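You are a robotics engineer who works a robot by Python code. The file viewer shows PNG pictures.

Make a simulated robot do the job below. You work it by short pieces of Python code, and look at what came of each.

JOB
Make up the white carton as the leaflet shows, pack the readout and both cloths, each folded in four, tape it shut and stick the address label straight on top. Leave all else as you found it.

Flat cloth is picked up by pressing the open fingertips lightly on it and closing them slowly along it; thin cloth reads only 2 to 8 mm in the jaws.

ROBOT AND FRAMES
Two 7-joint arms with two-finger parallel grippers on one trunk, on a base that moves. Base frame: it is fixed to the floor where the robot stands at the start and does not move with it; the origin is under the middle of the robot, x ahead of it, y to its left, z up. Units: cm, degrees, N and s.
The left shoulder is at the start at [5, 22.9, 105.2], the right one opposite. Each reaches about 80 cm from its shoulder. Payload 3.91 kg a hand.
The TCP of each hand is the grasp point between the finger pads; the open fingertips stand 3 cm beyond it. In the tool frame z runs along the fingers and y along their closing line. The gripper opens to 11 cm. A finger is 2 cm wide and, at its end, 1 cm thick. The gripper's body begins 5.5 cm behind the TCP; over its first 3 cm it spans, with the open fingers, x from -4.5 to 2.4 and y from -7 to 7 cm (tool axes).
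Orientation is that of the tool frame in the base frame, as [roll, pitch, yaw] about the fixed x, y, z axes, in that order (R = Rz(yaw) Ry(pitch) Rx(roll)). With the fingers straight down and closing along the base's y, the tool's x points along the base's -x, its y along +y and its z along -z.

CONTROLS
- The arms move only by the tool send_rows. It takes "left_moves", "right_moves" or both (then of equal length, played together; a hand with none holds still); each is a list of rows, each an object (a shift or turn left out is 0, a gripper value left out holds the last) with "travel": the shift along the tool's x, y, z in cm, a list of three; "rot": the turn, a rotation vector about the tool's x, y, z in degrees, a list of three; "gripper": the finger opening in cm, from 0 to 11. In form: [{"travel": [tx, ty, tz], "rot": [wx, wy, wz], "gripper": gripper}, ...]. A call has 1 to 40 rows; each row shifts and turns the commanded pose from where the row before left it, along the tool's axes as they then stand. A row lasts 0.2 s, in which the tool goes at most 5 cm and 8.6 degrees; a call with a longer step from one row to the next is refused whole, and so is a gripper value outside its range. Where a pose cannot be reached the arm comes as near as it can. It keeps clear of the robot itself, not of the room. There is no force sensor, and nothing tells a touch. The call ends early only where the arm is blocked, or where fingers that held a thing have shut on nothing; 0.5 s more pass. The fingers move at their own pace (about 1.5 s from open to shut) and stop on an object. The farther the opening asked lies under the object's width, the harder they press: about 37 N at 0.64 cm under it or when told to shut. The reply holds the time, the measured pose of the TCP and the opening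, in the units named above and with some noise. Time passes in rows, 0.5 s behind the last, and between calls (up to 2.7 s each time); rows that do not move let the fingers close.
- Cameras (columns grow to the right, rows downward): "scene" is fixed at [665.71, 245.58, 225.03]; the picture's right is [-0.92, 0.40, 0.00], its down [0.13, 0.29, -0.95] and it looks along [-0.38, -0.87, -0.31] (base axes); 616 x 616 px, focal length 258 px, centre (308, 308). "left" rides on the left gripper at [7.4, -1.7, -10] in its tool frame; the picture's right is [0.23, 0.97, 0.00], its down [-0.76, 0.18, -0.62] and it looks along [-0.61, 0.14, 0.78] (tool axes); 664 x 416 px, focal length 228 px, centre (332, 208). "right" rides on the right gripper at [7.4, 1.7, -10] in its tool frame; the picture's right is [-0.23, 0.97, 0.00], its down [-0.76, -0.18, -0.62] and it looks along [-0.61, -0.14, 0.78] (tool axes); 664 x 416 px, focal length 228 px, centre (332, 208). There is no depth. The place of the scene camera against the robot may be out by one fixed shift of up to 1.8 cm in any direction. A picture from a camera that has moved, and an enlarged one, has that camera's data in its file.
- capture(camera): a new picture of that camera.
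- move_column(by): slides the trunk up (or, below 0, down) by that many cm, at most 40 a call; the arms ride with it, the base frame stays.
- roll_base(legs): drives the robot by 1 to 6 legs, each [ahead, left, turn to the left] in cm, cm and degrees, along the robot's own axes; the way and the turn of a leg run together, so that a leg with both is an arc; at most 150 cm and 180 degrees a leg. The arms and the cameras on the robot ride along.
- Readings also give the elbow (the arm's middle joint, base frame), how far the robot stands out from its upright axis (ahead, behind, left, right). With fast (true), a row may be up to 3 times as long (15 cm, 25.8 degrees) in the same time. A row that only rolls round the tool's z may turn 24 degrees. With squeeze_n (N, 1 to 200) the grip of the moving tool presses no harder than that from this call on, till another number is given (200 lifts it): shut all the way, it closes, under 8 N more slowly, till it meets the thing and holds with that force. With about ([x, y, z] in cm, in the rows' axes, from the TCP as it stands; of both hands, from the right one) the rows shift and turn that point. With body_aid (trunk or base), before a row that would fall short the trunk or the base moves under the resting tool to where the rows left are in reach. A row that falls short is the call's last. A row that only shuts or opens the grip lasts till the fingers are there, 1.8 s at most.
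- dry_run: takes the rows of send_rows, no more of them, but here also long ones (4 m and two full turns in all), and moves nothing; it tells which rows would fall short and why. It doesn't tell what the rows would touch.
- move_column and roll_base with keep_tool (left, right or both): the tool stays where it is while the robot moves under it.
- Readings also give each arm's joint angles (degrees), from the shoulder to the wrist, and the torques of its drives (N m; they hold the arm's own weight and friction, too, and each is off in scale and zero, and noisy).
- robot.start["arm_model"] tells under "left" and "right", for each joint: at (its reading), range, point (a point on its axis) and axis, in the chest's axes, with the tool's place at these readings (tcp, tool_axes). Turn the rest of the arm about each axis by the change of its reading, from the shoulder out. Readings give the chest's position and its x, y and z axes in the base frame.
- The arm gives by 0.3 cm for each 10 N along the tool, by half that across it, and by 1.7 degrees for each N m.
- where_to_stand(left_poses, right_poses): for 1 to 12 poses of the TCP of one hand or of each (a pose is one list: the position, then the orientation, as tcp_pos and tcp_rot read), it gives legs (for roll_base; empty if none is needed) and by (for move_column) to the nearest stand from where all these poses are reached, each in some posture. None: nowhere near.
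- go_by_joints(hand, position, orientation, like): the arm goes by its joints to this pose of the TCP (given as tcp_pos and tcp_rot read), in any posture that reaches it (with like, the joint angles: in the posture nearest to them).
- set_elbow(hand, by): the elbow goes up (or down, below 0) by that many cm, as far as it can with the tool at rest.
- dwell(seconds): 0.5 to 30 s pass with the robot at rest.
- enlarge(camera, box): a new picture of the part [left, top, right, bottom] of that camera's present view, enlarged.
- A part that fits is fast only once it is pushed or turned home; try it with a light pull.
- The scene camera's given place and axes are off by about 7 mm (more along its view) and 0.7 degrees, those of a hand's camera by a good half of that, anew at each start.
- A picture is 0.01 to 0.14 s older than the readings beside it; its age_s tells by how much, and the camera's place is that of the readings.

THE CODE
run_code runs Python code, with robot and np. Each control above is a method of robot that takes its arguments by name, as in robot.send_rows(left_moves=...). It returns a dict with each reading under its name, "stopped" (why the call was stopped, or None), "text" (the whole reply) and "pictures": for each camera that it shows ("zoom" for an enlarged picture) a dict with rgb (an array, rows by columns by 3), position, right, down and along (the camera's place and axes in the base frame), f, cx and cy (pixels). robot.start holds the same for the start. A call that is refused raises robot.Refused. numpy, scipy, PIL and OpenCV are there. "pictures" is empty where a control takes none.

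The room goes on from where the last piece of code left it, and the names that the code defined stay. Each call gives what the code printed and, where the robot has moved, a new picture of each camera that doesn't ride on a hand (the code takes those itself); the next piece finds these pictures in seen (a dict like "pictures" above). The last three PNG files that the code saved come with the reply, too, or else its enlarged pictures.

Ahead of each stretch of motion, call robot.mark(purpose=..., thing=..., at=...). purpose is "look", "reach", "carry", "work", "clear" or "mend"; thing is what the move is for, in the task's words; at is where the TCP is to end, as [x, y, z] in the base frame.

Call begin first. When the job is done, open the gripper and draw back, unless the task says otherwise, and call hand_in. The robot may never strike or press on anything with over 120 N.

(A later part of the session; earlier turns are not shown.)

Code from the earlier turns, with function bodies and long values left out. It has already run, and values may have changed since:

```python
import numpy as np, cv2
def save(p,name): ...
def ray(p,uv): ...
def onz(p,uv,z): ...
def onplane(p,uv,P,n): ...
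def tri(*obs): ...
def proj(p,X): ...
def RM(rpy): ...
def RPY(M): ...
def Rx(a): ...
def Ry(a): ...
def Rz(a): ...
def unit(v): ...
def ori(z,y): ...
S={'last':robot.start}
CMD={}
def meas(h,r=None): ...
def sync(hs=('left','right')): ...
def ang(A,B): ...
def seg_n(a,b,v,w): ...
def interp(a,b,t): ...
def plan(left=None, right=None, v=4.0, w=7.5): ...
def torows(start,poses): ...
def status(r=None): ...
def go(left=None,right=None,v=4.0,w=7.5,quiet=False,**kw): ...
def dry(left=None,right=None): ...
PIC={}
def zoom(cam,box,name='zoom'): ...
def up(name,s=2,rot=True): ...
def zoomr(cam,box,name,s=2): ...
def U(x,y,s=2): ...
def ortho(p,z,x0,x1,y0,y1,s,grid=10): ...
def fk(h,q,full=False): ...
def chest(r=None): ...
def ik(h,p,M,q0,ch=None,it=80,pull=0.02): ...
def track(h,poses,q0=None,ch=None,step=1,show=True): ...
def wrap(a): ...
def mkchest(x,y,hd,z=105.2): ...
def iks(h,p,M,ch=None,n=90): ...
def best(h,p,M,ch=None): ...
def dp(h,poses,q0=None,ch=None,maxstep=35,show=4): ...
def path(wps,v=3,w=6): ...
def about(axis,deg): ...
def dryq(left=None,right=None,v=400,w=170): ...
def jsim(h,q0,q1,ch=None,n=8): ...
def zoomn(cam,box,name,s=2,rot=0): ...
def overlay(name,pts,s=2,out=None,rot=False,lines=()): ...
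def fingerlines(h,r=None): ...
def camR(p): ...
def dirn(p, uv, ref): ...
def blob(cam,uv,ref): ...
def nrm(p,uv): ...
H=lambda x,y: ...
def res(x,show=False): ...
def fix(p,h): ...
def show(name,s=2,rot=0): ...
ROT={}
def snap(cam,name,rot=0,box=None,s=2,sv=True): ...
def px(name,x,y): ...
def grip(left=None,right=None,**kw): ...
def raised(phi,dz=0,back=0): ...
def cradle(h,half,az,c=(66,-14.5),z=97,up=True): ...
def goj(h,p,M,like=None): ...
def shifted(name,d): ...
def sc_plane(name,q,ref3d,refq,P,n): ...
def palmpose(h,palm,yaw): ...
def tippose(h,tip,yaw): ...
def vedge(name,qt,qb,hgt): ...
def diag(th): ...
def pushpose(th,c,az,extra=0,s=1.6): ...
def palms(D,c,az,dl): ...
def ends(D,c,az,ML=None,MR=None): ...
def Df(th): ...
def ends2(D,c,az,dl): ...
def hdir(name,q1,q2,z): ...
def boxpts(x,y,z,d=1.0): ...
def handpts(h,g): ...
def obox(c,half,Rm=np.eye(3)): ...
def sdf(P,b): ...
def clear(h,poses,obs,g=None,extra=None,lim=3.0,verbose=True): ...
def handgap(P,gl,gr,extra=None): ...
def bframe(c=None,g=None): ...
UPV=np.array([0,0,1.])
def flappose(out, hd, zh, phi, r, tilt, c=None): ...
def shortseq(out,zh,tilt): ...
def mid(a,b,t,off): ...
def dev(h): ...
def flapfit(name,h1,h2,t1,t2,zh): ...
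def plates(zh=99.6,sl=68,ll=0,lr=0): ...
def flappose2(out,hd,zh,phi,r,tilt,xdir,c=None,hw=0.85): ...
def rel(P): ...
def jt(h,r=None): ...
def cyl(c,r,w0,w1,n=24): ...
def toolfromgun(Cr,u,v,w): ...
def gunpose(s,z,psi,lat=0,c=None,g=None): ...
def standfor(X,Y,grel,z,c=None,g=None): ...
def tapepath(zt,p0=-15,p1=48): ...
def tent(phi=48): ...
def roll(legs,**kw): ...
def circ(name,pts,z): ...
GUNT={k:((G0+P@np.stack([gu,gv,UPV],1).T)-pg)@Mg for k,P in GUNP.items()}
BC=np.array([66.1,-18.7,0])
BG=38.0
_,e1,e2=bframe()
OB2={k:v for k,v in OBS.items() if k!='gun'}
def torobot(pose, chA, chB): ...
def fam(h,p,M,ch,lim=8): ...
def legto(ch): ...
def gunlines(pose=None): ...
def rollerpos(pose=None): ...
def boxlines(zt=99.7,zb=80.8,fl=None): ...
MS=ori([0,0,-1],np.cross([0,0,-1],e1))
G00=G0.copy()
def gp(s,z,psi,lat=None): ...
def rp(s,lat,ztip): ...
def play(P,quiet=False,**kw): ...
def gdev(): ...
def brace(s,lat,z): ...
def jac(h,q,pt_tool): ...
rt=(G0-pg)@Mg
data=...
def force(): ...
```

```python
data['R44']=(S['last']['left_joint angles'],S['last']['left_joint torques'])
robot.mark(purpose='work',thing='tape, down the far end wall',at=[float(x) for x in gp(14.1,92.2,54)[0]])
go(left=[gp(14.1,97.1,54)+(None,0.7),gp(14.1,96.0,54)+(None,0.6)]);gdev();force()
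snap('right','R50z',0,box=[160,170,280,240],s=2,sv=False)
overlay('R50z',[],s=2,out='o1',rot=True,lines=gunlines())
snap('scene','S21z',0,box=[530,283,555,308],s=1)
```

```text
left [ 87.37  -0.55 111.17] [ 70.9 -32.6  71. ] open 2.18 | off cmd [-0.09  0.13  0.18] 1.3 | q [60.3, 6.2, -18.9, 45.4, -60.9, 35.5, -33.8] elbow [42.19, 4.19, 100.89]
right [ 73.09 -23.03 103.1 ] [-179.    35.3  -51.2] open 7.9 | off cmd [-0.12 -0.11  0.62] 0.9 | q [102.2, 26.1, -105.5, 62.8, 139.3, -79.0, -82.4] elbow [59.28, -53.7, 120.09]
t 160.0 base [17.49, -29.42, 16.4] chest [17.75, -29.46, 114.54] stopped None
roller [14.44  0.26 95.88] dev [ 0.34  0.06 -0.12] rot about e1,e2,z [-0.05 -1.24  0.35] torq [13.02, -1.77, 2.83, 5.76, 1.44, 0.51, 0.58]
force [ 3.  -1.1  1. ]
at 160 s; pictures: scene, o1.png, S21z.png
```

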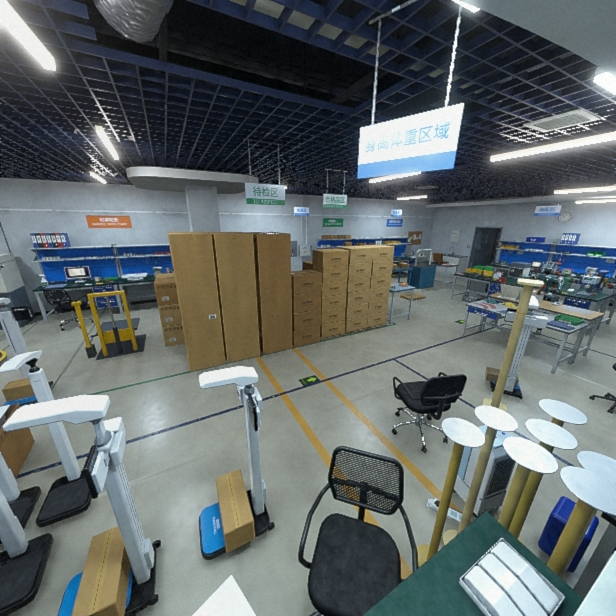

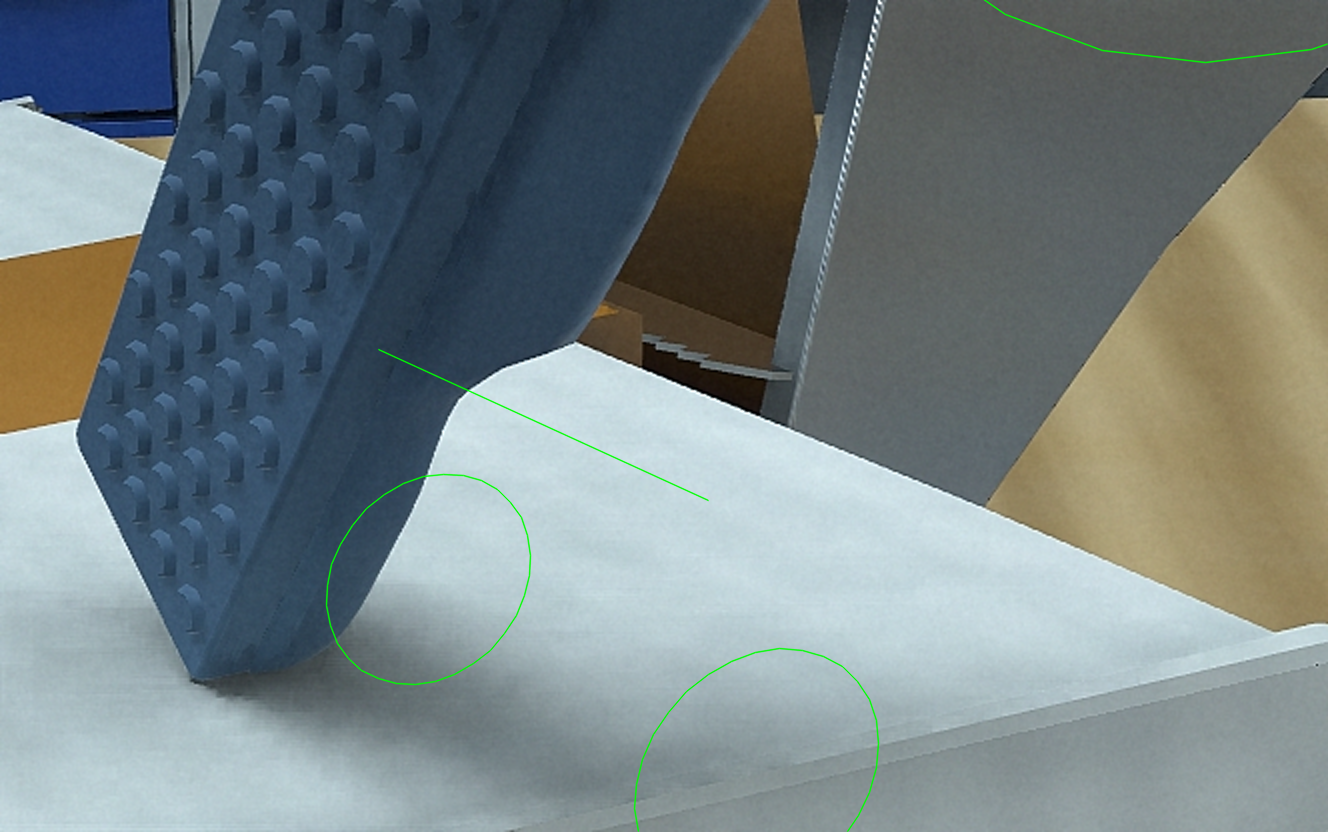

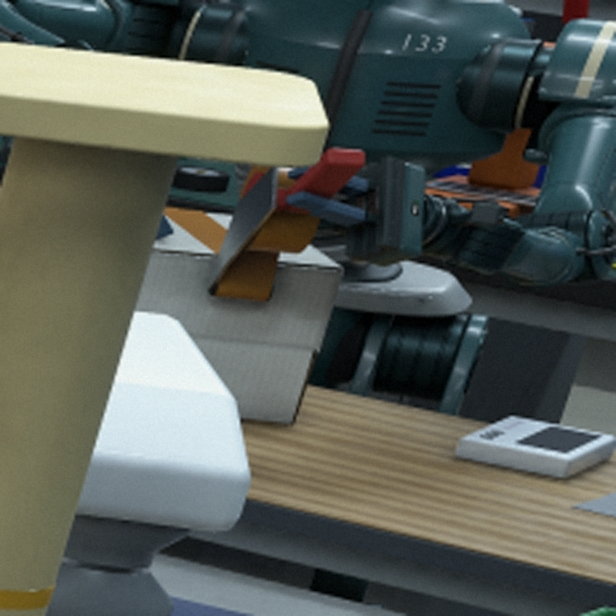

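```python
go(left=[gp(14.05,92.2,56)+(None,0.9)]);gdev();force()
snap('right','R51z',180,box=[130,150,290,260],s=2)
snap('scene','S22z',0,box=[530,283,555,308],s=1)
```

```text
left [ 87.7   -0.27 106.8 ] [ 71.9 -31.1  70.6] open 2.18 | off cmd [-0.13  0.12  0.1 ] 1.6 | q [58.8, 4.1, -15.6, 39.3, -58.1, 38.7, -41.2] elbow [42.21, 3.2, 100.1]
right [ 73.09 -23.04 103.1 ] [-179.    35.3  -51.2] open 7.9 | off cmd [-0.12 -0.12  0.62] 0.9 | q [102.2, 26.1, -105.6, 62.7, 139.3, -79.0, -82.4] elbow [59.28, -53.7, 120.09]
t 161.5 base [17.49, -29.42, 16.4] chest [17.75, -29.46, 114.54] stopped None
roller [14.42  0.22 91.93] dev [ 0.37  0.02 -0.27] rot about e1,e2,z [-0.14 -1.52  0.48] torq [12.97, -2.41, 2.38, 5.86, 1.47, 0.86, 0.6]
force [ 4.8 -1.2  1.1]
at 161 s; pictures: scene, R51z.png, S22z.png
```

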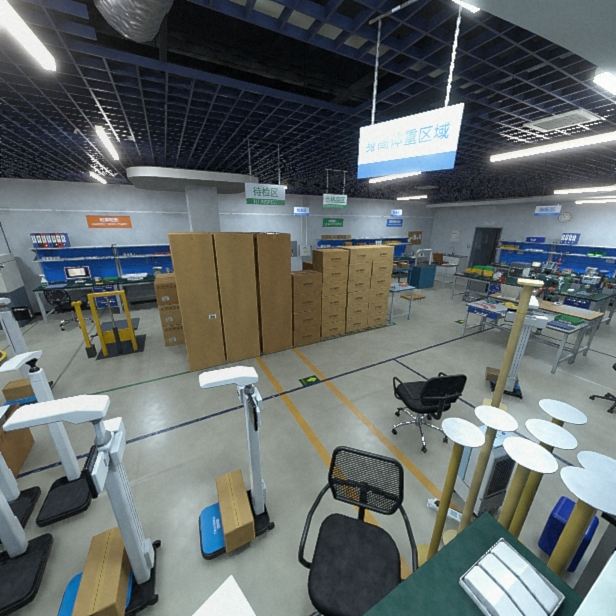

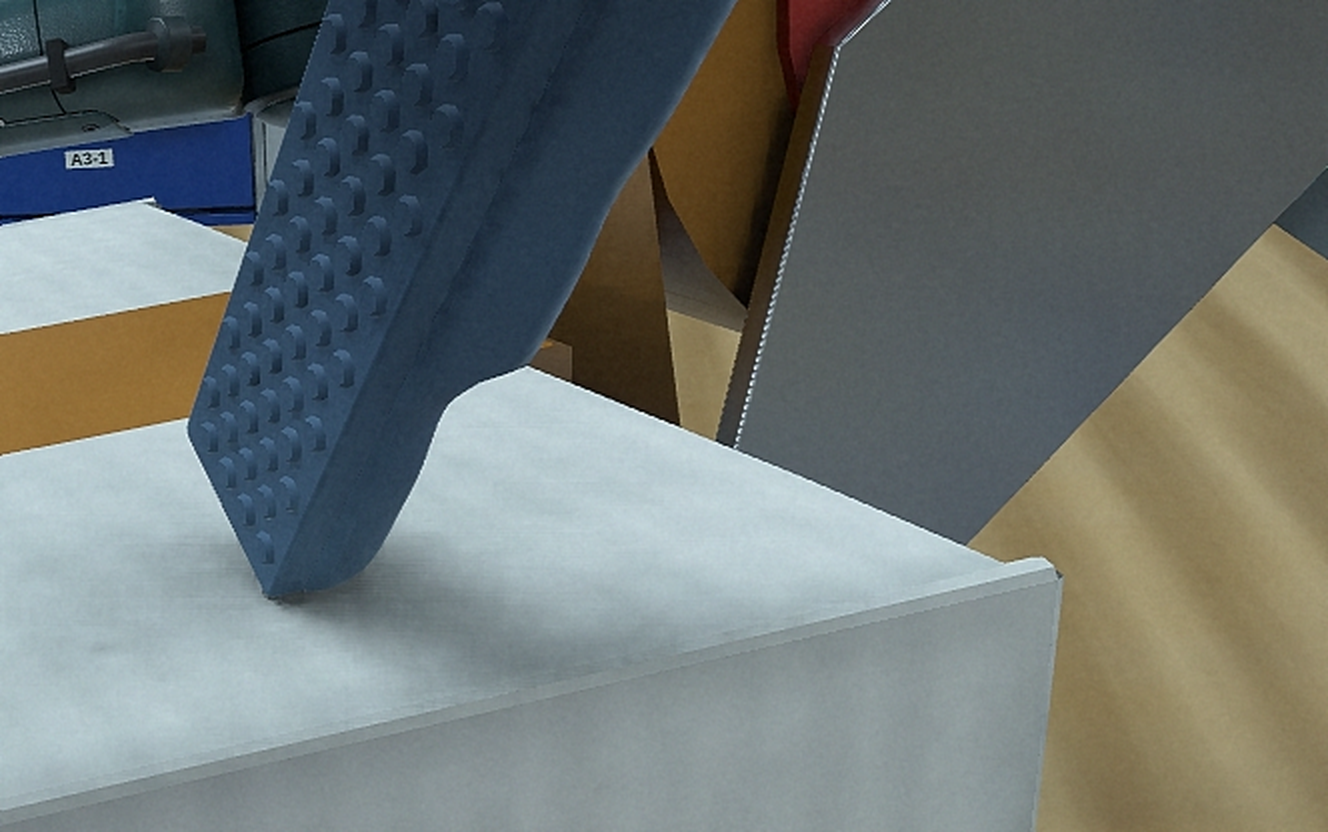

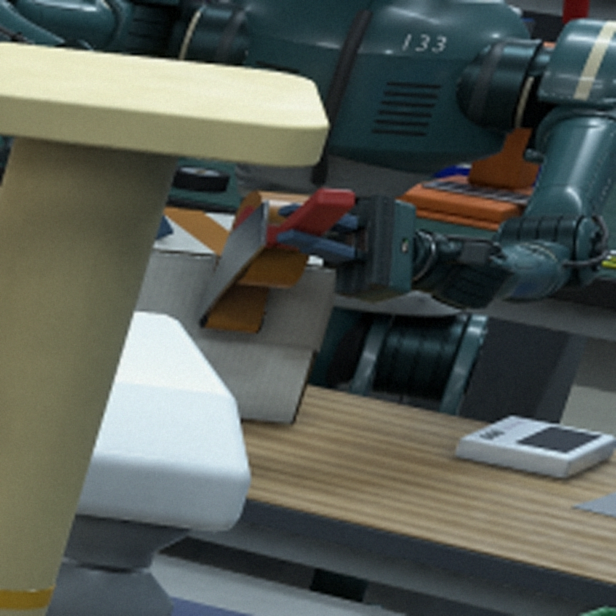

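```python
robot.mark(purpose='work',thing='tape, cutting it with the blade',at=[float(x) for x in gp(13.7,92.1,36)[0]])
go(left=[gp(14.05,92.2,44)+(None,2),gp(13.7,92.1,36)+(None,1)],w=4);gdev();force()
snap('right','R52z',180,box=[130,150,290,260],s=2)
snap('scene','S23z',0,box=[530,283,555,308],s=1)
```

```text
left [ 82.97  -3.55 111.18] [ 55.6 -47.4  81.7] open 2.2 | off cmd [0.01 0.64 0.55] 2.3 | q [50.3, 4.7, -13.7, 59.7, -62.4, 38.7, -51.2] elbow [39.82, 2.89, 96.29]
right [ 73.14 -23.06 103.11] [-179.    35.1  -51.4] open 7.88 | off cmd [-0.07 -0.14  0.63] 0.8 | q [102.2, 26.2, -105.6, 62.8, 139.2, -78.9, -82.3] elbow [59.32, -53.8, 120.11]
t 163.3 base [17.49, -29.41, 16.5] chest [17.75, -29.41, 114.56] stopped None
roller [14.79  0.44 92.36] dev [1.09 0.24 0.26] rot about e1,e2,z [-0.36 -2.05  1.03] torq [7.79, -6.17, -2.24, 5.03, 0.76, 2.44, 0.91]
force [11.4  2.6 10.3]
at 163 s; pictures: scene, R52z.png, S23z.png
```

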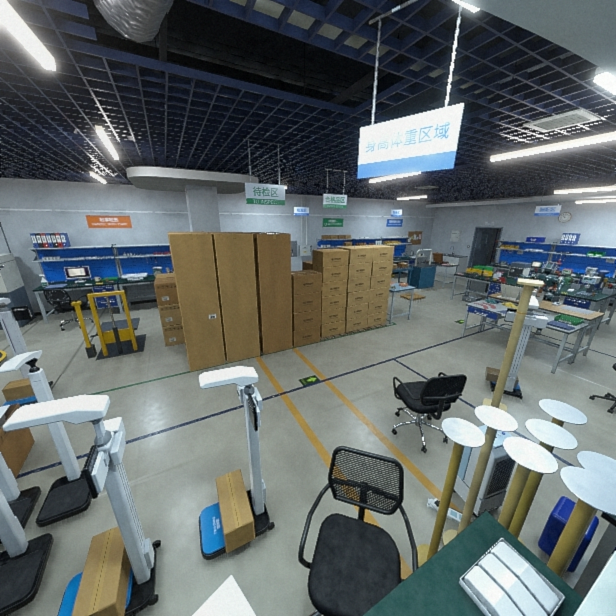

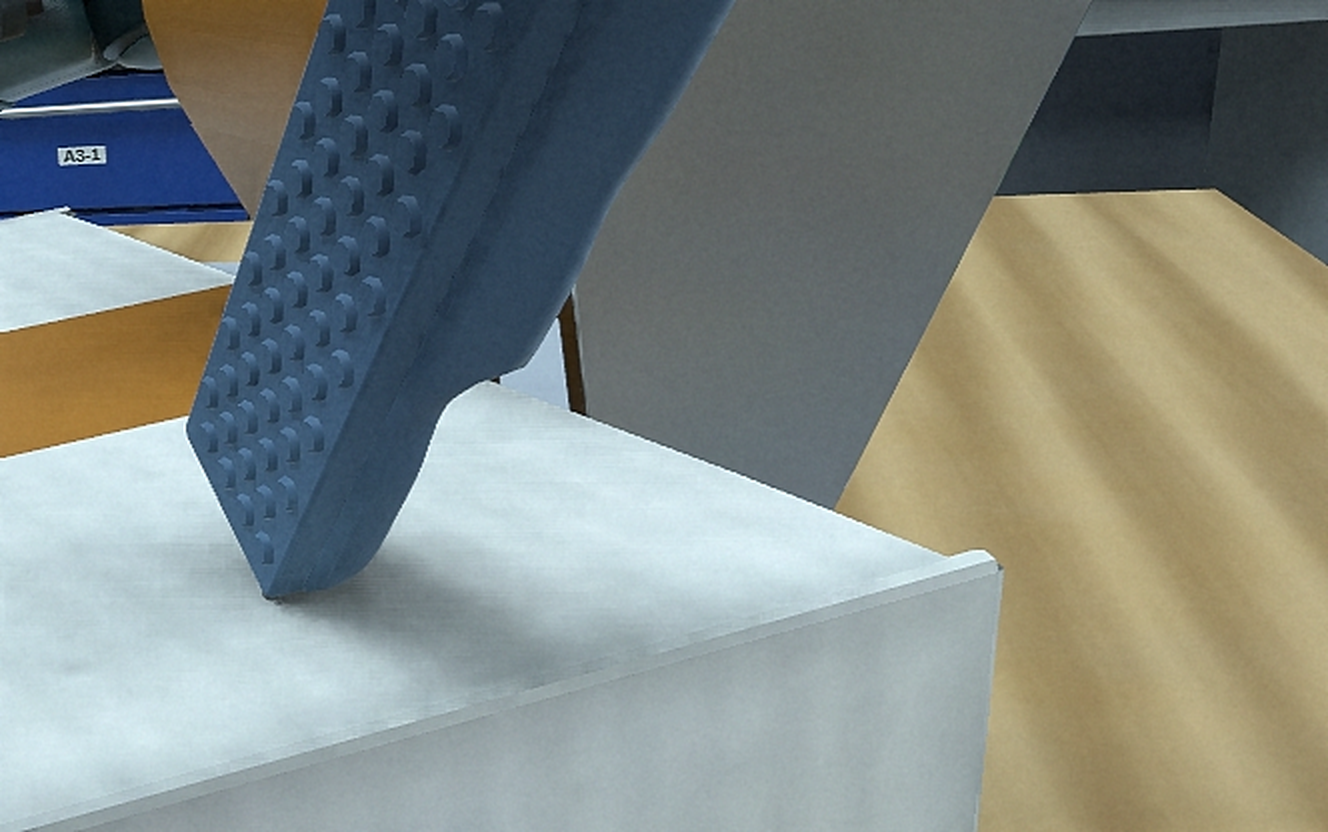

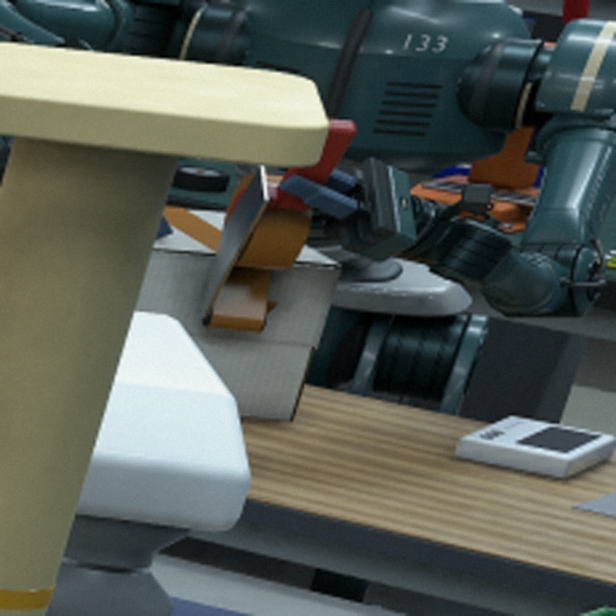

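```python
off=0.15*e1+1.2*UPV
overlay('R52z',[],s=2,out='o1',rot=True,lines=[l+off for l in gunlines()])
snap('right','R52',180)
snap('scene','S23y',0,box=[535,291,547,301],s=1)
ROT['R52z']=(180,2)
for q in [(65,211),(232,280),(485,383),(948,556),(0,333),(0,458),(985,553)]: print(q,rel(onz(*px('R52z',*q),100.15)))
```

```text
(65, 211) [ 11.53   9.99 100.15]
(232, 280) [ 11.73   3.53 100.15]
(485, 383) [ 11.94  -2.58 100.15]
(948, 556) [ 12.4   -8.55 100.15]
(0, 333) [  7.77   2.71 100.15]
(0, 458) [  6.05  -2.3  100.15]
(985, 553) [ 12.7   -8.62 100.15]
at 163 s; pictures: o1.png, R52.png, S23y.png
```

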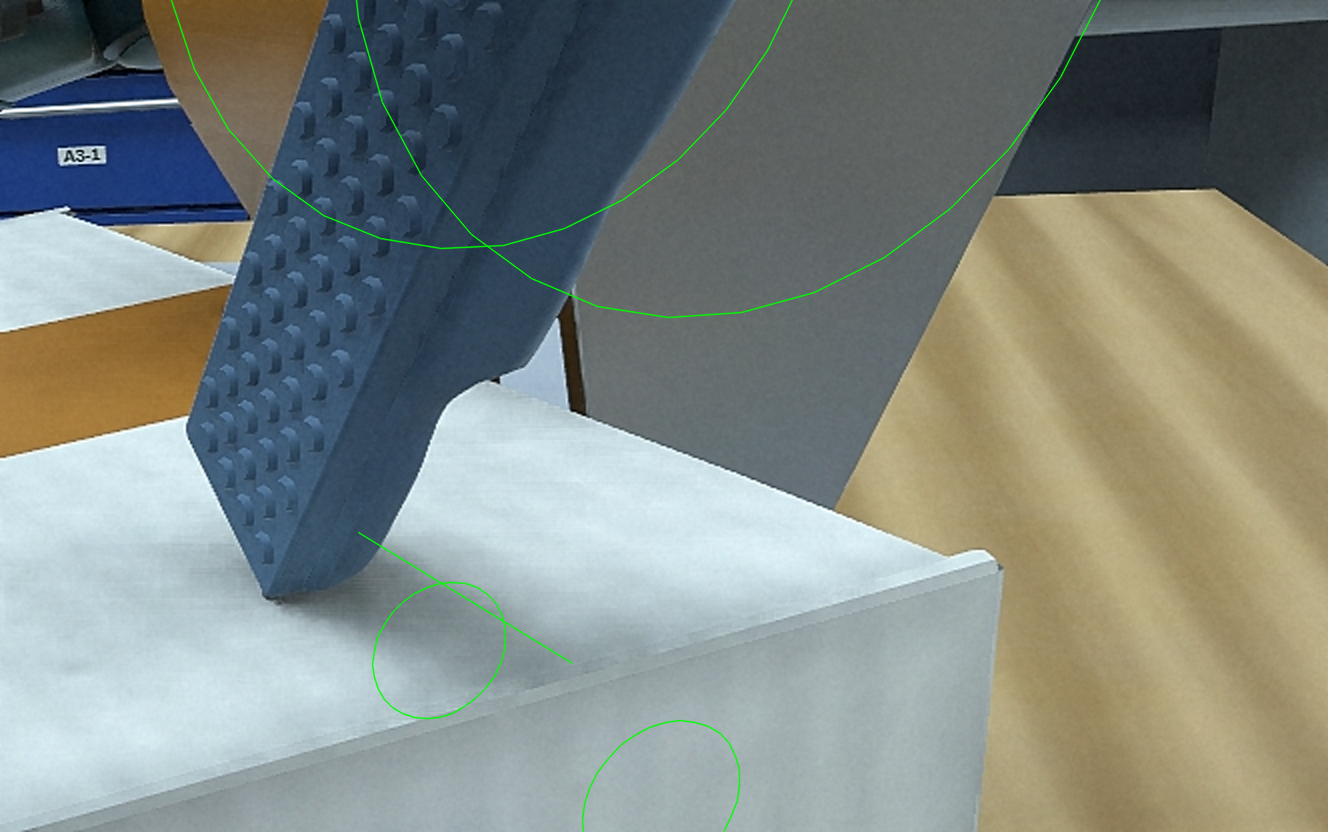

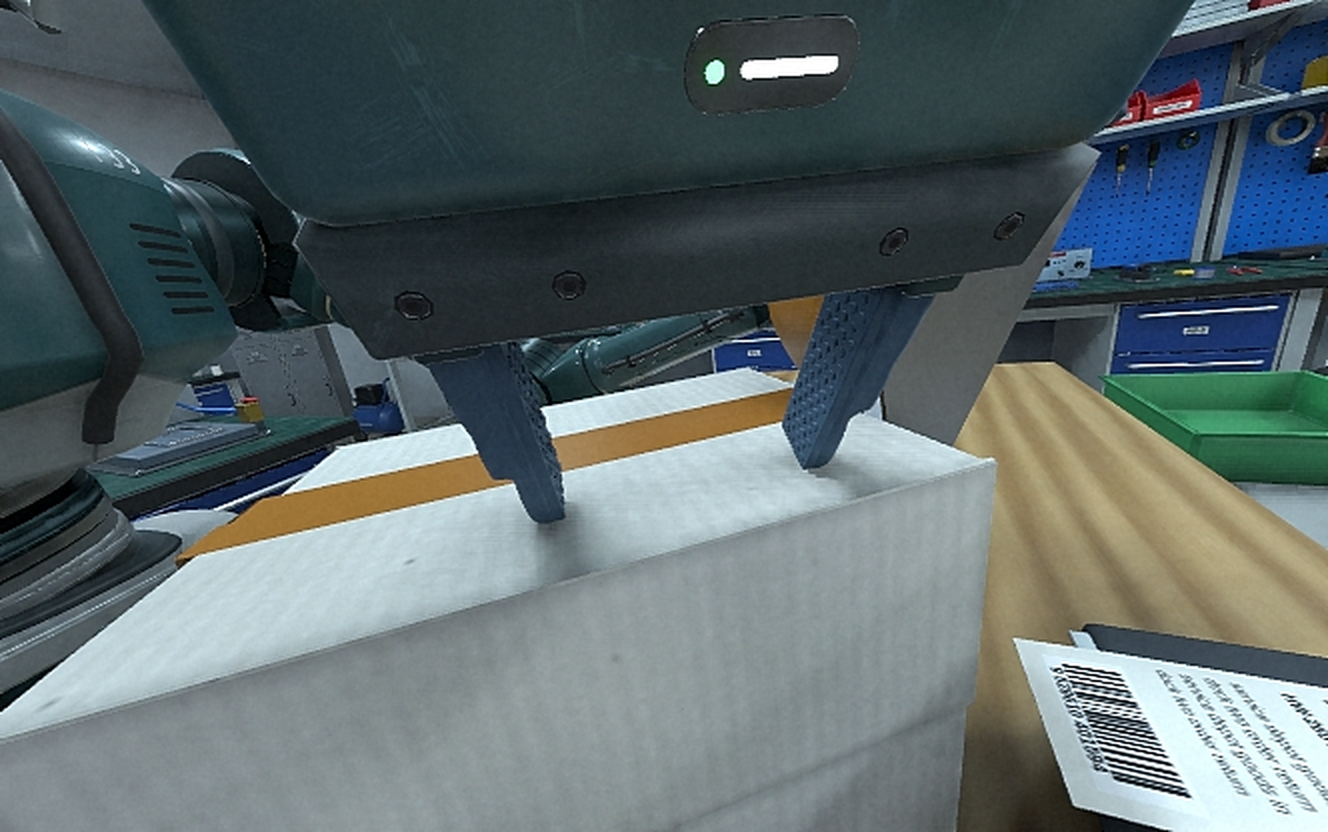

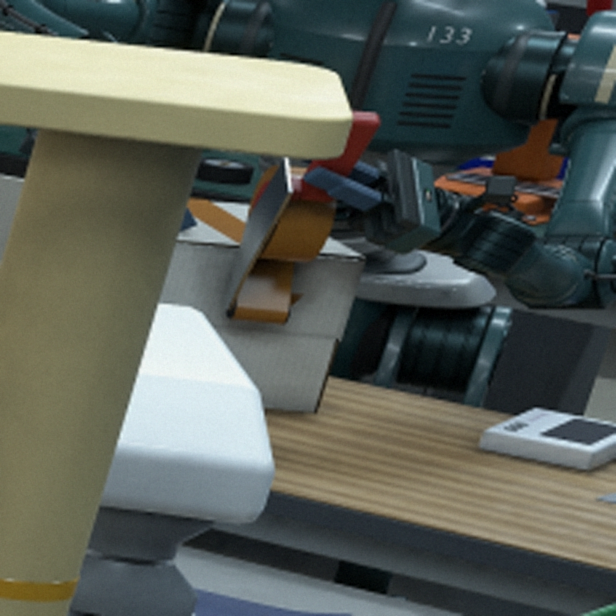

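```python
A=onz(*px('R52',0,738),100.0);B=onz(*px('R52',995,461),100.0);d=unit(B-A);g_new=np.degrees(np.arctan2(d[1],d[0]))
A0=onz(*px('R44',55,676),100.0);B0=onz(*px('R44',1014,464),100.0);d0=unit(B0-A0);g_old=np.degrees(np.arctan2(d0[1],d0[0]))
print(rel(A),rel(B),g_new,rel(A0),rel(B0),g_old)
dg=g_new-g_old
BCn=B+Rz(dg)@(BC+100*UPV-B0);BCn[2]=0;print('new centre',BCn,rel(BCn),dg)
print('cam',rel(PIC['R52']['position']))
from scipy.spatial import cKDTree
pl,Ml=meas('left');GP=pl+np.vstack(list(handpts('left',2.2).values())+list(GUNT.values()))@Ml.T+off;tree=cKDTree(GP)
res=[]
for tilt in(35,45,55):
  for yaw in(0,15,30,45,60,75,90):
    for s in(4,6,8,10):
      for lat in(-7.5,-6.5):
        t=np.radians(tilt);M=ori(-UPV*np.cos(t)+e2*np.sin(t),e1)
        if M[:,0]@e2>0: M=M@Rz(180)
        M=Rz(yaw+dg)@M;c=BCn+Rz(dg)@(s*e1+(lat+0.4)*e2)+100*UPV
        p=c-3*M[:,2]-M[:,0];hp=p+np.vstack(list(handpts('right',2).values()))@M.T
        gap=tree.query(hp)[0].min();cam=p+M@[7.4,1.7,-10]
        res.append((tilt,yaw,s,lat,round(gap,1),np.round((Rz(-dg)@(cam-BCn))@e1,1),round(float(iks('right',p,M)[2].max(initial=0)))))
for r in res:
    if r[4]>2.2 and r[5]>15: print(r)
```

```text
[-11.61 -11.37 100.  ] [ 12.82  -8.59 100.  ] 44.47601277356284 [-12.42  -9.5  100.  ] [ 13.07  -8.96 100.  ] 39.204456420078735
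new centre [ 65.83 -20.01   0.  ] [-1.02 -0.87  0.  ] 5.271556353484108
cam [  0.38 -20.24 106.89]
(45, 30, 10, -7.5, np.float64(2.8), np.float64(15.4), 0)
(55, 30, 10, -7.5, np.float64(3.0), np.float64(15.7), 0)
(55, 45, 8, -7.5, np.float64(2.8), np.float64(16.9), 0)
(55, 45, 10, -7.5, np.float64(2.4), np.float64(18.9), 0)
at 163 s; pictures: none, as the robot has not moved
```

```python
for n in['R47z','R48z','R49z','R50z','R51z','R52z']: ROT[n]=(180,2)
def pl_(n,q,lat): return rel(onplane(*px(n,*q),BC+lat*e2,e2))[[0,2]]
L0=-2.6
def line(n,a,b,lat=L0):
    A,B=pl_(n,a,lat),pl_(n,b,lat);d=unit(B-A);return A,d
D={'R47z':[((745,405),(836,0)),((863,428),(1170,0))],'R49z':[((870,457),(975,0)),((1000,500),(1290,95))],'R50z':[((795,428),(885,0)),((988,505),(1168,247))],
'R51z':[((738,448),(838,46)),((968,542),(1275,224))],'R52z':[((586,412),(576,290)),((835,510),(1075,38))]}
for n,(l1,l2) in D.items():
    A,d=line(n,*l1);B,e=line(n,*l2);t=np.linalg.solve(np.c_[d,-e],B-A);X=A+t[0]*d
    print(n,'edge1',A,np.degrees(np.arctan2(*d)).round(1),'edge2',B,np.degrees(np.arctan2(*e)).round(1),'apex',X)
print('blade near end R49',pl_('R49z',(820,203),-2.2),pl_('R49z',(910,214),-2.3),'R50',pl_('R50z',(703,364),-2.2),pl_('R50z',(790,376),-2.3))
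print('tape corner',pl_('R49z',(644,330),-2.05),pl_('R51z',(573,365),-2.05),pl_('R52z',(498,380),-2.1))
P_=np.array([pl_('R43',q,-2.3) for q in[(1020,452),(1100,438),(1200,462),(1290,540),(1326,610),(1326,725)]])
print(P_)
Am=np.c_[2*P_,np.ones(len(P_))];s_=np.linalg.lstsq(Am,(P_**2).sum(1),rcond=None)[0];print('roll',s_[:2],np.sqrt(s_[2]+s_[0]**2+s_[1]**2))
print('far rim',[pl_('R52z',q,2.7) for q in[(145,0),(160,60),(250,220)]])
```

```text
R47z edge1 [13.94 99.5 ] 11.4 edge2 [15.05 99.11] 38.8 apex [13.47 97.14]
R49z edge1 [15.09 98.87] 10.9 edge2 [16.35 98.27] 38.2 apex [14.52 95.94]
R50z edge1 [14.38 99.24] 10.2 edge2 [16.24 98.23] 37.3 apex [13.56 94.71]
R51z edge1 [15.22 98.79] 12.0 edge2 [18.63 96.92] 48.5 apex [13.95 92.78]
R52z edge1 [13.27 99.57] -6.7 edge2 [16.8  97.66] 26.7 apex [14.11 92.33]
blade near end R49 [ 14.83 101.01] [ 15.58 100.82] R50 [13.81 99.78] [14.55 99.58]
tape corner [ 13.36 100.12] [ 13.35 100.02] [12.43 99.97]
[[ -9.29 104.96]
 [-11.85 104.87]
 [-14.37 106.11]
 [-15.71 108.77]
 [-15.73 110.78]
 [-14.41 113.66]]
roll [-10.69 109.93] 5.1984031899694045
far rim [array([ 10.17, 104.55]), array([ 10.36, 103.7 ]), array([ 11.63, 101.24])]
at 163 s; pictures: none, as the robot has not moved
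```

```python
BC_old,BG_old=BC.copy(),BG
rb=CMD['right']
BC=BCn.copy();BG=BG+5.3;_,e1,e2=bframe();BR=BC+0.5*e2
gdev()
go(left=[gp(15.0,92.3,44)+(None,1.0)],right=[(rb[0]-0.3*UPV,rb[1],None)],w=4,quiet=True);gdev()
data['R44']=(S['last']['left_joint angles'],S['last']['left_joint torques'])
go(left=[gp(13.4,92.3,44)+(None,0.6)]);gdev();force()
snap('right','R53z',180,box=[130,150,290,260],s=2)
snap('scene','S24y',0,box=[535,291,547,301],s=1)
```

```text
roller [15.86 -0.16 92.36] dev [1.1  0.14 0.26] rot about e1,e2,z [-0.54 -2.01  1.03] torq [7.79, -6.17, -2.24, 5.03, 0.76, 2.44, 0.91]
roller [15.07  0.27 92.39] dev [0.07 0.07 0.09] rot about e1,e2,z [-0.3  -0.39 -0.06] torq [12.36, -0.48, 3.37, 6.07, 0.96, -0.15, 0.38]
left [ 82.91  -1.98 109.79] [ 63.1 -41.4  81.1] open 2.2 | off cmd [0.03 0.52 0.32] 2.1 | q [47.3, 7.7, -17.1, 65.3, -65.3, 28.9, -40.0] elbow [38.32, 3.99, 95.1]
right [ 73.12 -23.09 103.09] [-178.9   35.3  -51.2] open 7.88 | off cmd [-0.09 -0.17  0.91] 1.0 | q [102.0, 26.2, -105.5, 62.7, 139.2, -79.1, -82.5] elbow [59.28, -53.81, 119.99]
t 165.5 base [17.49, -29.42, 16.4] chest [17.72, -29.44, 114.57] stopped None
roller [14.4   0.45 92.25] dev [ 1.    0.25 -0.05] rot about e1,e2,z [-0.12 -2.01  0.42] torq [10.4, -4.64, 0.36, 6.54, 1.71, 1.55, 0.93]
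force [8.8 1.2 3. ]
at 166 s; pictures: scene, R53z.png, S24y.png
```

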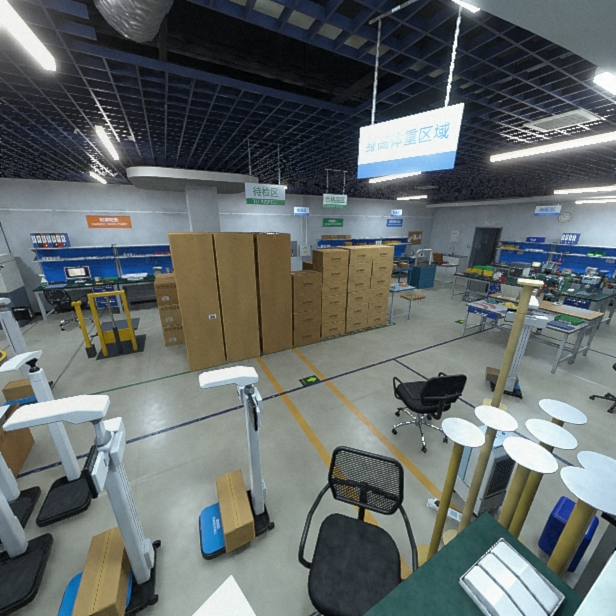

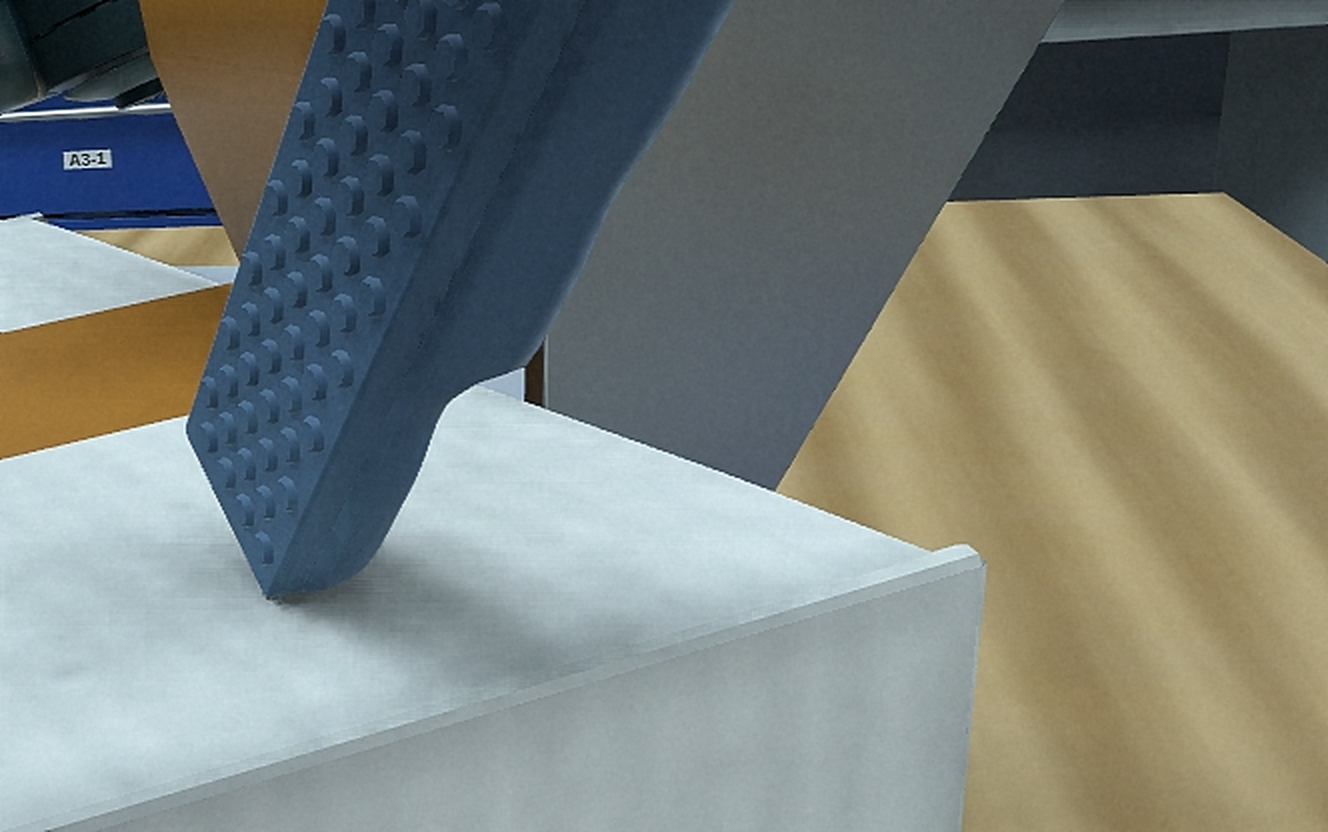

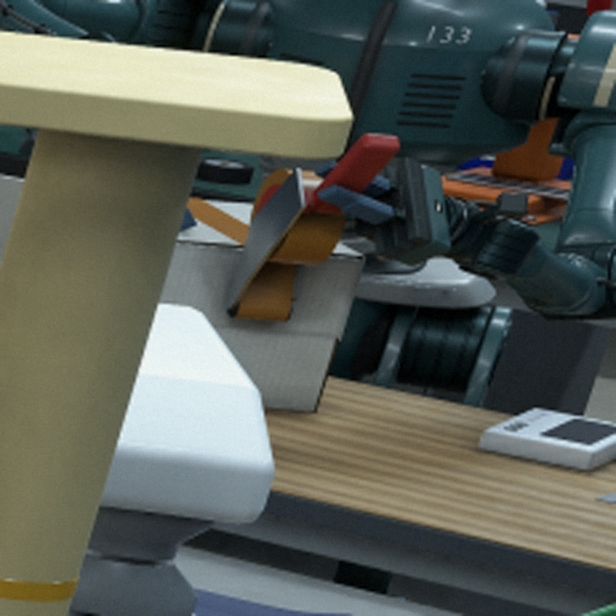

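```python
MS2=Rz(BG-38)@MS
ML=Rz(-20)@MS2
pL=BC+10.5*e1-11.5*e2+104.5*UPV
WR=[(rb[0]+2.5*UPV-1*e2,rb[1],None,1.5),(pL,ML,None)]
WL=[gp(14.8,92.3,46)+(None,1),gp(15.9,92.3,46)+(None,)]
P=plan(left=WL,right=WR);handgap(P,2.2,8,GUNT);clear('right',P['right'],OB2);dryq(left=WL,right=WR,v=4,w=7.5)
print(iks('right',pL,ML)[2].max())
```

```text
hand to hand (3.7, 10)
right clearance all > 3 of 14
DRY: every row is in reach
20.82043562802431
at 166 s; pictures: scene
```

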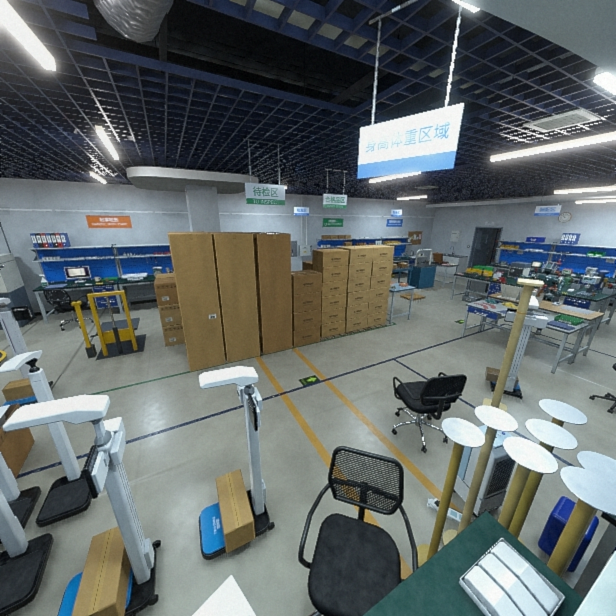

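```python
robot.mark(purpose='look',thing='tape end at the far wall',at=[float(x) for x in pL])
go(left=WL,right=[None]+WR)
snap('right','R54',0)
c=proj(PIC['R54'],BC+14*e1+94.5*UPV);print(c)
snap('right','R54z',0,box=[max(0,c[0]-70),max(0,c[1]-45),max(0,c[0]-70)+140,max(0,c[1]-45)+90])
```

```text
left [ 85.11  -0.34 109.09] [ 66.2 -38.4  78.7] open 2.18 | off cmd [-0.02  0.04  0.02] 0.2 | q [51.5, 6.7, -15.8, 56.6, -63.3, 31.6, -40.6] elbow [39.8, 3.88, 96.79]
right [ 81.36 -21.19 104.54] [-180.     0.    23.3] open 7.96 | off cmd [-0.   -0.01  0.04] 0.0 | q [103.1, -1.6, -110.9, 24.2, 114.6, -93.5, -163.2] elbow [57.31, -39.11, 120.9]
t 169.7 base [17.49, -29.42, 16.4] chest [17.85, -29.44, 114.54] stopped None
[212.7  173.97]
at 170 s; pictures: scene, R54.png, R54z.png
```

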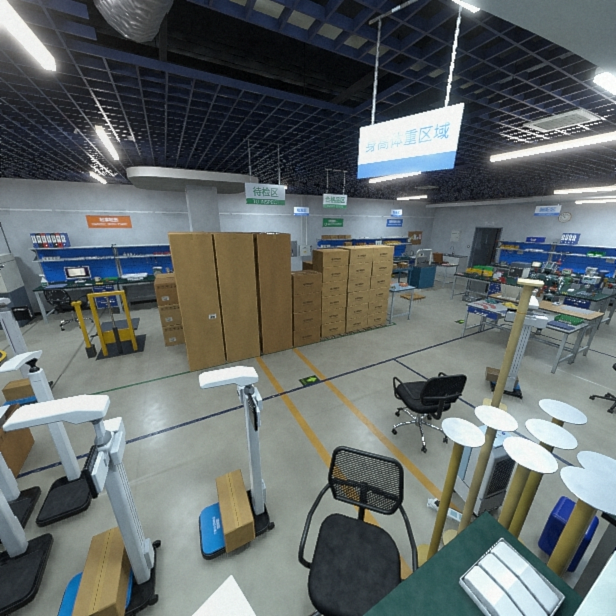

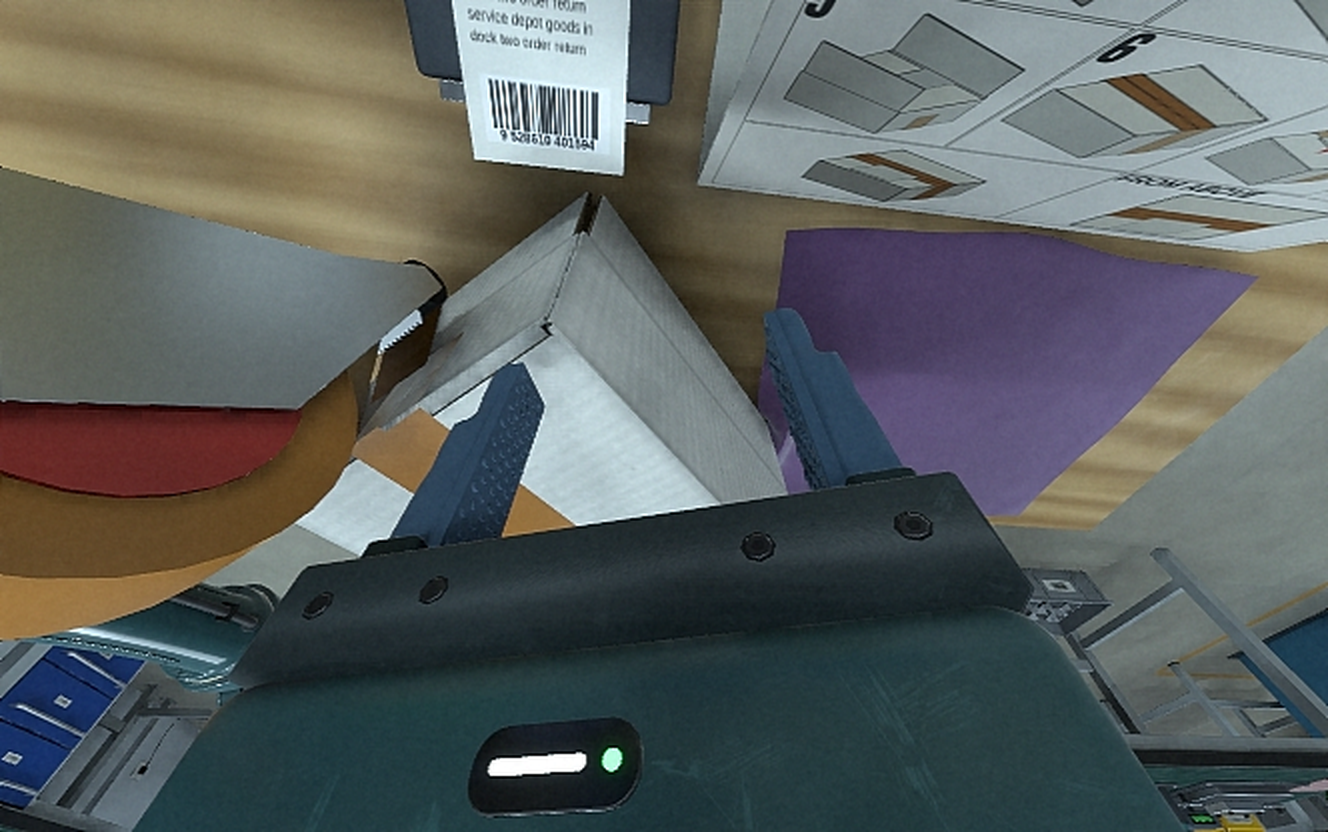

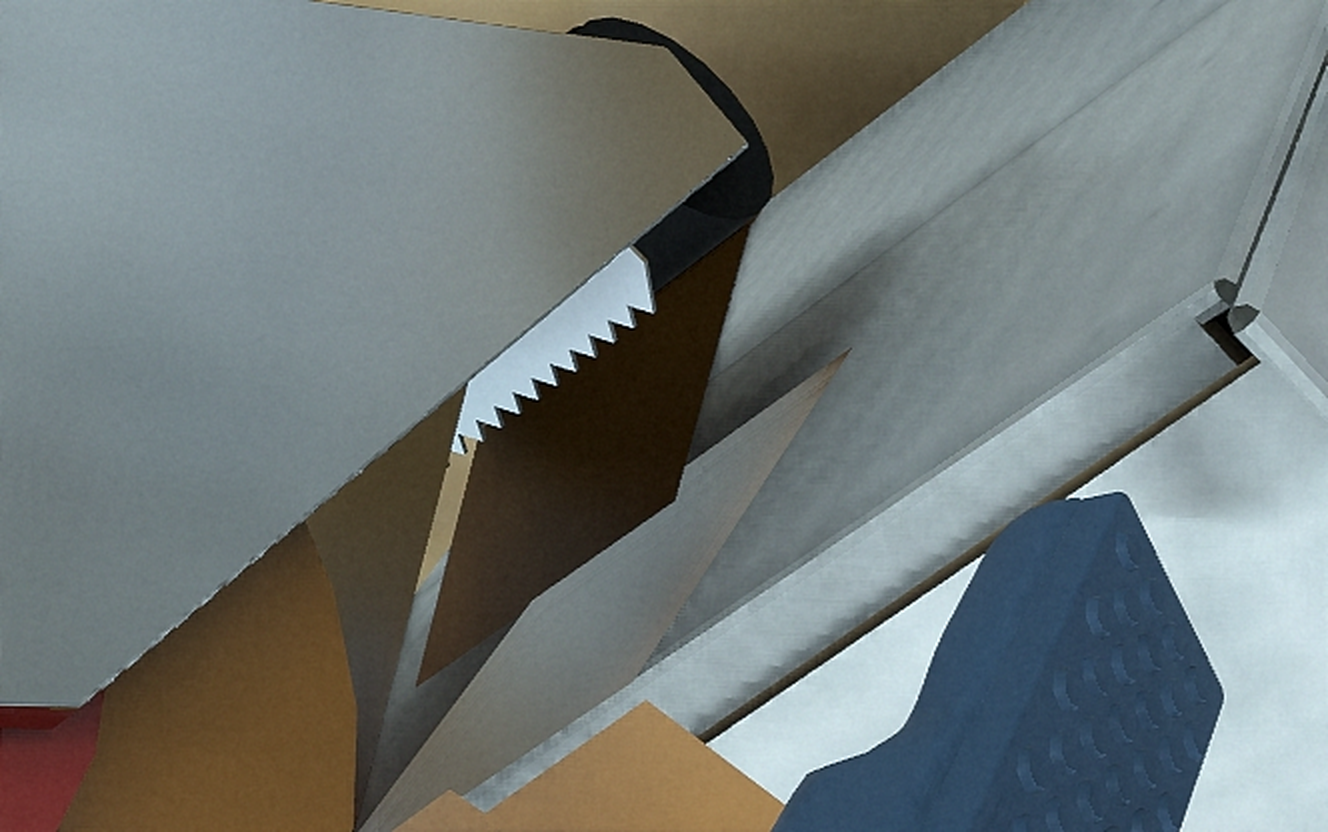

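```python
print(rel(PIC['R54z']['position']))
for q in [(648,702),(1256,362),(450,790),(487,811)]: print('top',q,rel(onz(*px('R54z',*q),100.0)))
for sw in(13.0,13.4):
  for q in [(850,348),(533,600),(640,675),(677,498),(418,685)]: print('wall',sw,q,rel(onplane(*px('R54z',*q),BC+sw*e1,e1)))
for q in [(750,222),(677,498),(655,308),(850,348)]: print('latplane',q,[rel(onplane(*px('R54z',*q),BC+l*e2,e2)) for l in(-2.2,-1.8)])
for q in [(480,435),(418,685),(460,453),(533,600)]: print('latplane',q,[rel(onplane(*px('R54z',*q),BC+l*e2,e2)) for l in(2.6,3.0)])
```

```text
[ 17.21 -16.57 114.82]
top (648, 702) [ 13.12  -2.03 100.  ]
top (1256, 362) [ 12.74  -8.81 100.  ]
top (450, 790) [ 13.44   0.33 100.  ]
top (487, 811) [ 13.1    0.26 100.  ]
wall 13.0 (850, 348) [13.   -0.16 91.31]
wall 13.0 (533, 600) [13.    4.93 92.79]
wall 13.0 (640, 675) [13.   -0.88 98.63]
wall 13.0 (677, 498) [13.    2.2  92.75]
wall 13.0 (418, 685) [13.    7.09 93.02]
wall 13.4 (850, 348) [13.4  -1.72 93.54]
wall 13.4 (533, 600) [13.4   2.89 94.88]
wall 13.4 (640, 675) [ 13.4   -2.37 100.16]
wall 13.4 (677, 498) [13.4   0.42 94.84]
wall 13.4 (418, 685) [13.4   4.85 95.09]
latplane (750, 222) [array([15.07, -2.2 , 93.86]), array([15.01, -1.8 , 93.27])]
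latplane (677, 498) [array([13.99, -2.2 , 97.92]), array([13.9 , -1.8 , 97.45])]
latplane (655, 308) [array([15.19, -2.2 , 96.04]), array([15.13, -1.8 , 95.52])]
latplane (850, 348) [array([13.52, -2.2 , 94.23]), array([13.42, -1.8 , 93.66])]
latplane (480, 435) [array([14.97,  2.6 , 93.69]), array([14.93,  3.  , 93.25])]
latplane (418, 685) [array([13.8 ,  2.6 , 97.16]), array([13.73,  3.  , 96.79])]
latplane (460, 453) [array([15.  ,  2.6 , 94.13]), array([14.95,  3.  , 93.69])]
latplane (533, 600) [array([13.46,  2.6 , 95.18]), array([13.38,  3.  , 94.77])]
at 170 s; pictures: none, as the robot has not moved
```

```python
for n in['L32','L33','L33z','L34','L35','L36','R33','R35z']:
    p=PIC[n];print(n,np.round(p['position']),p['f'],np.round(proj(p,G00)))
show('L33z',2,0);show('R35z',2,0);show('L34',2,0)
```

```text
L32 [ 60.   2. 112.] 228.0 [  75. -393.]
L33 [ 93.   7. 111.] 228.0 [278. 302.]
L33z [ 93.   7. 111.] 412.4 [201. 455.]
L34 [ 96.   7. 101.] 351.3 [177. 603.]
L35 [97.  7. 95.] 228.0 [232. 480.]
L36 [ 96.   8. 100.] 228.0 [259. 403.]
R33 [ 78. -38. 112.] 228.0 [228. 114.]
R35z [ 80. -11. 122.] 1116.0 [ 408. -955.]
at 170 s; pictures: L33z.png, R35z.png, L34.png
```

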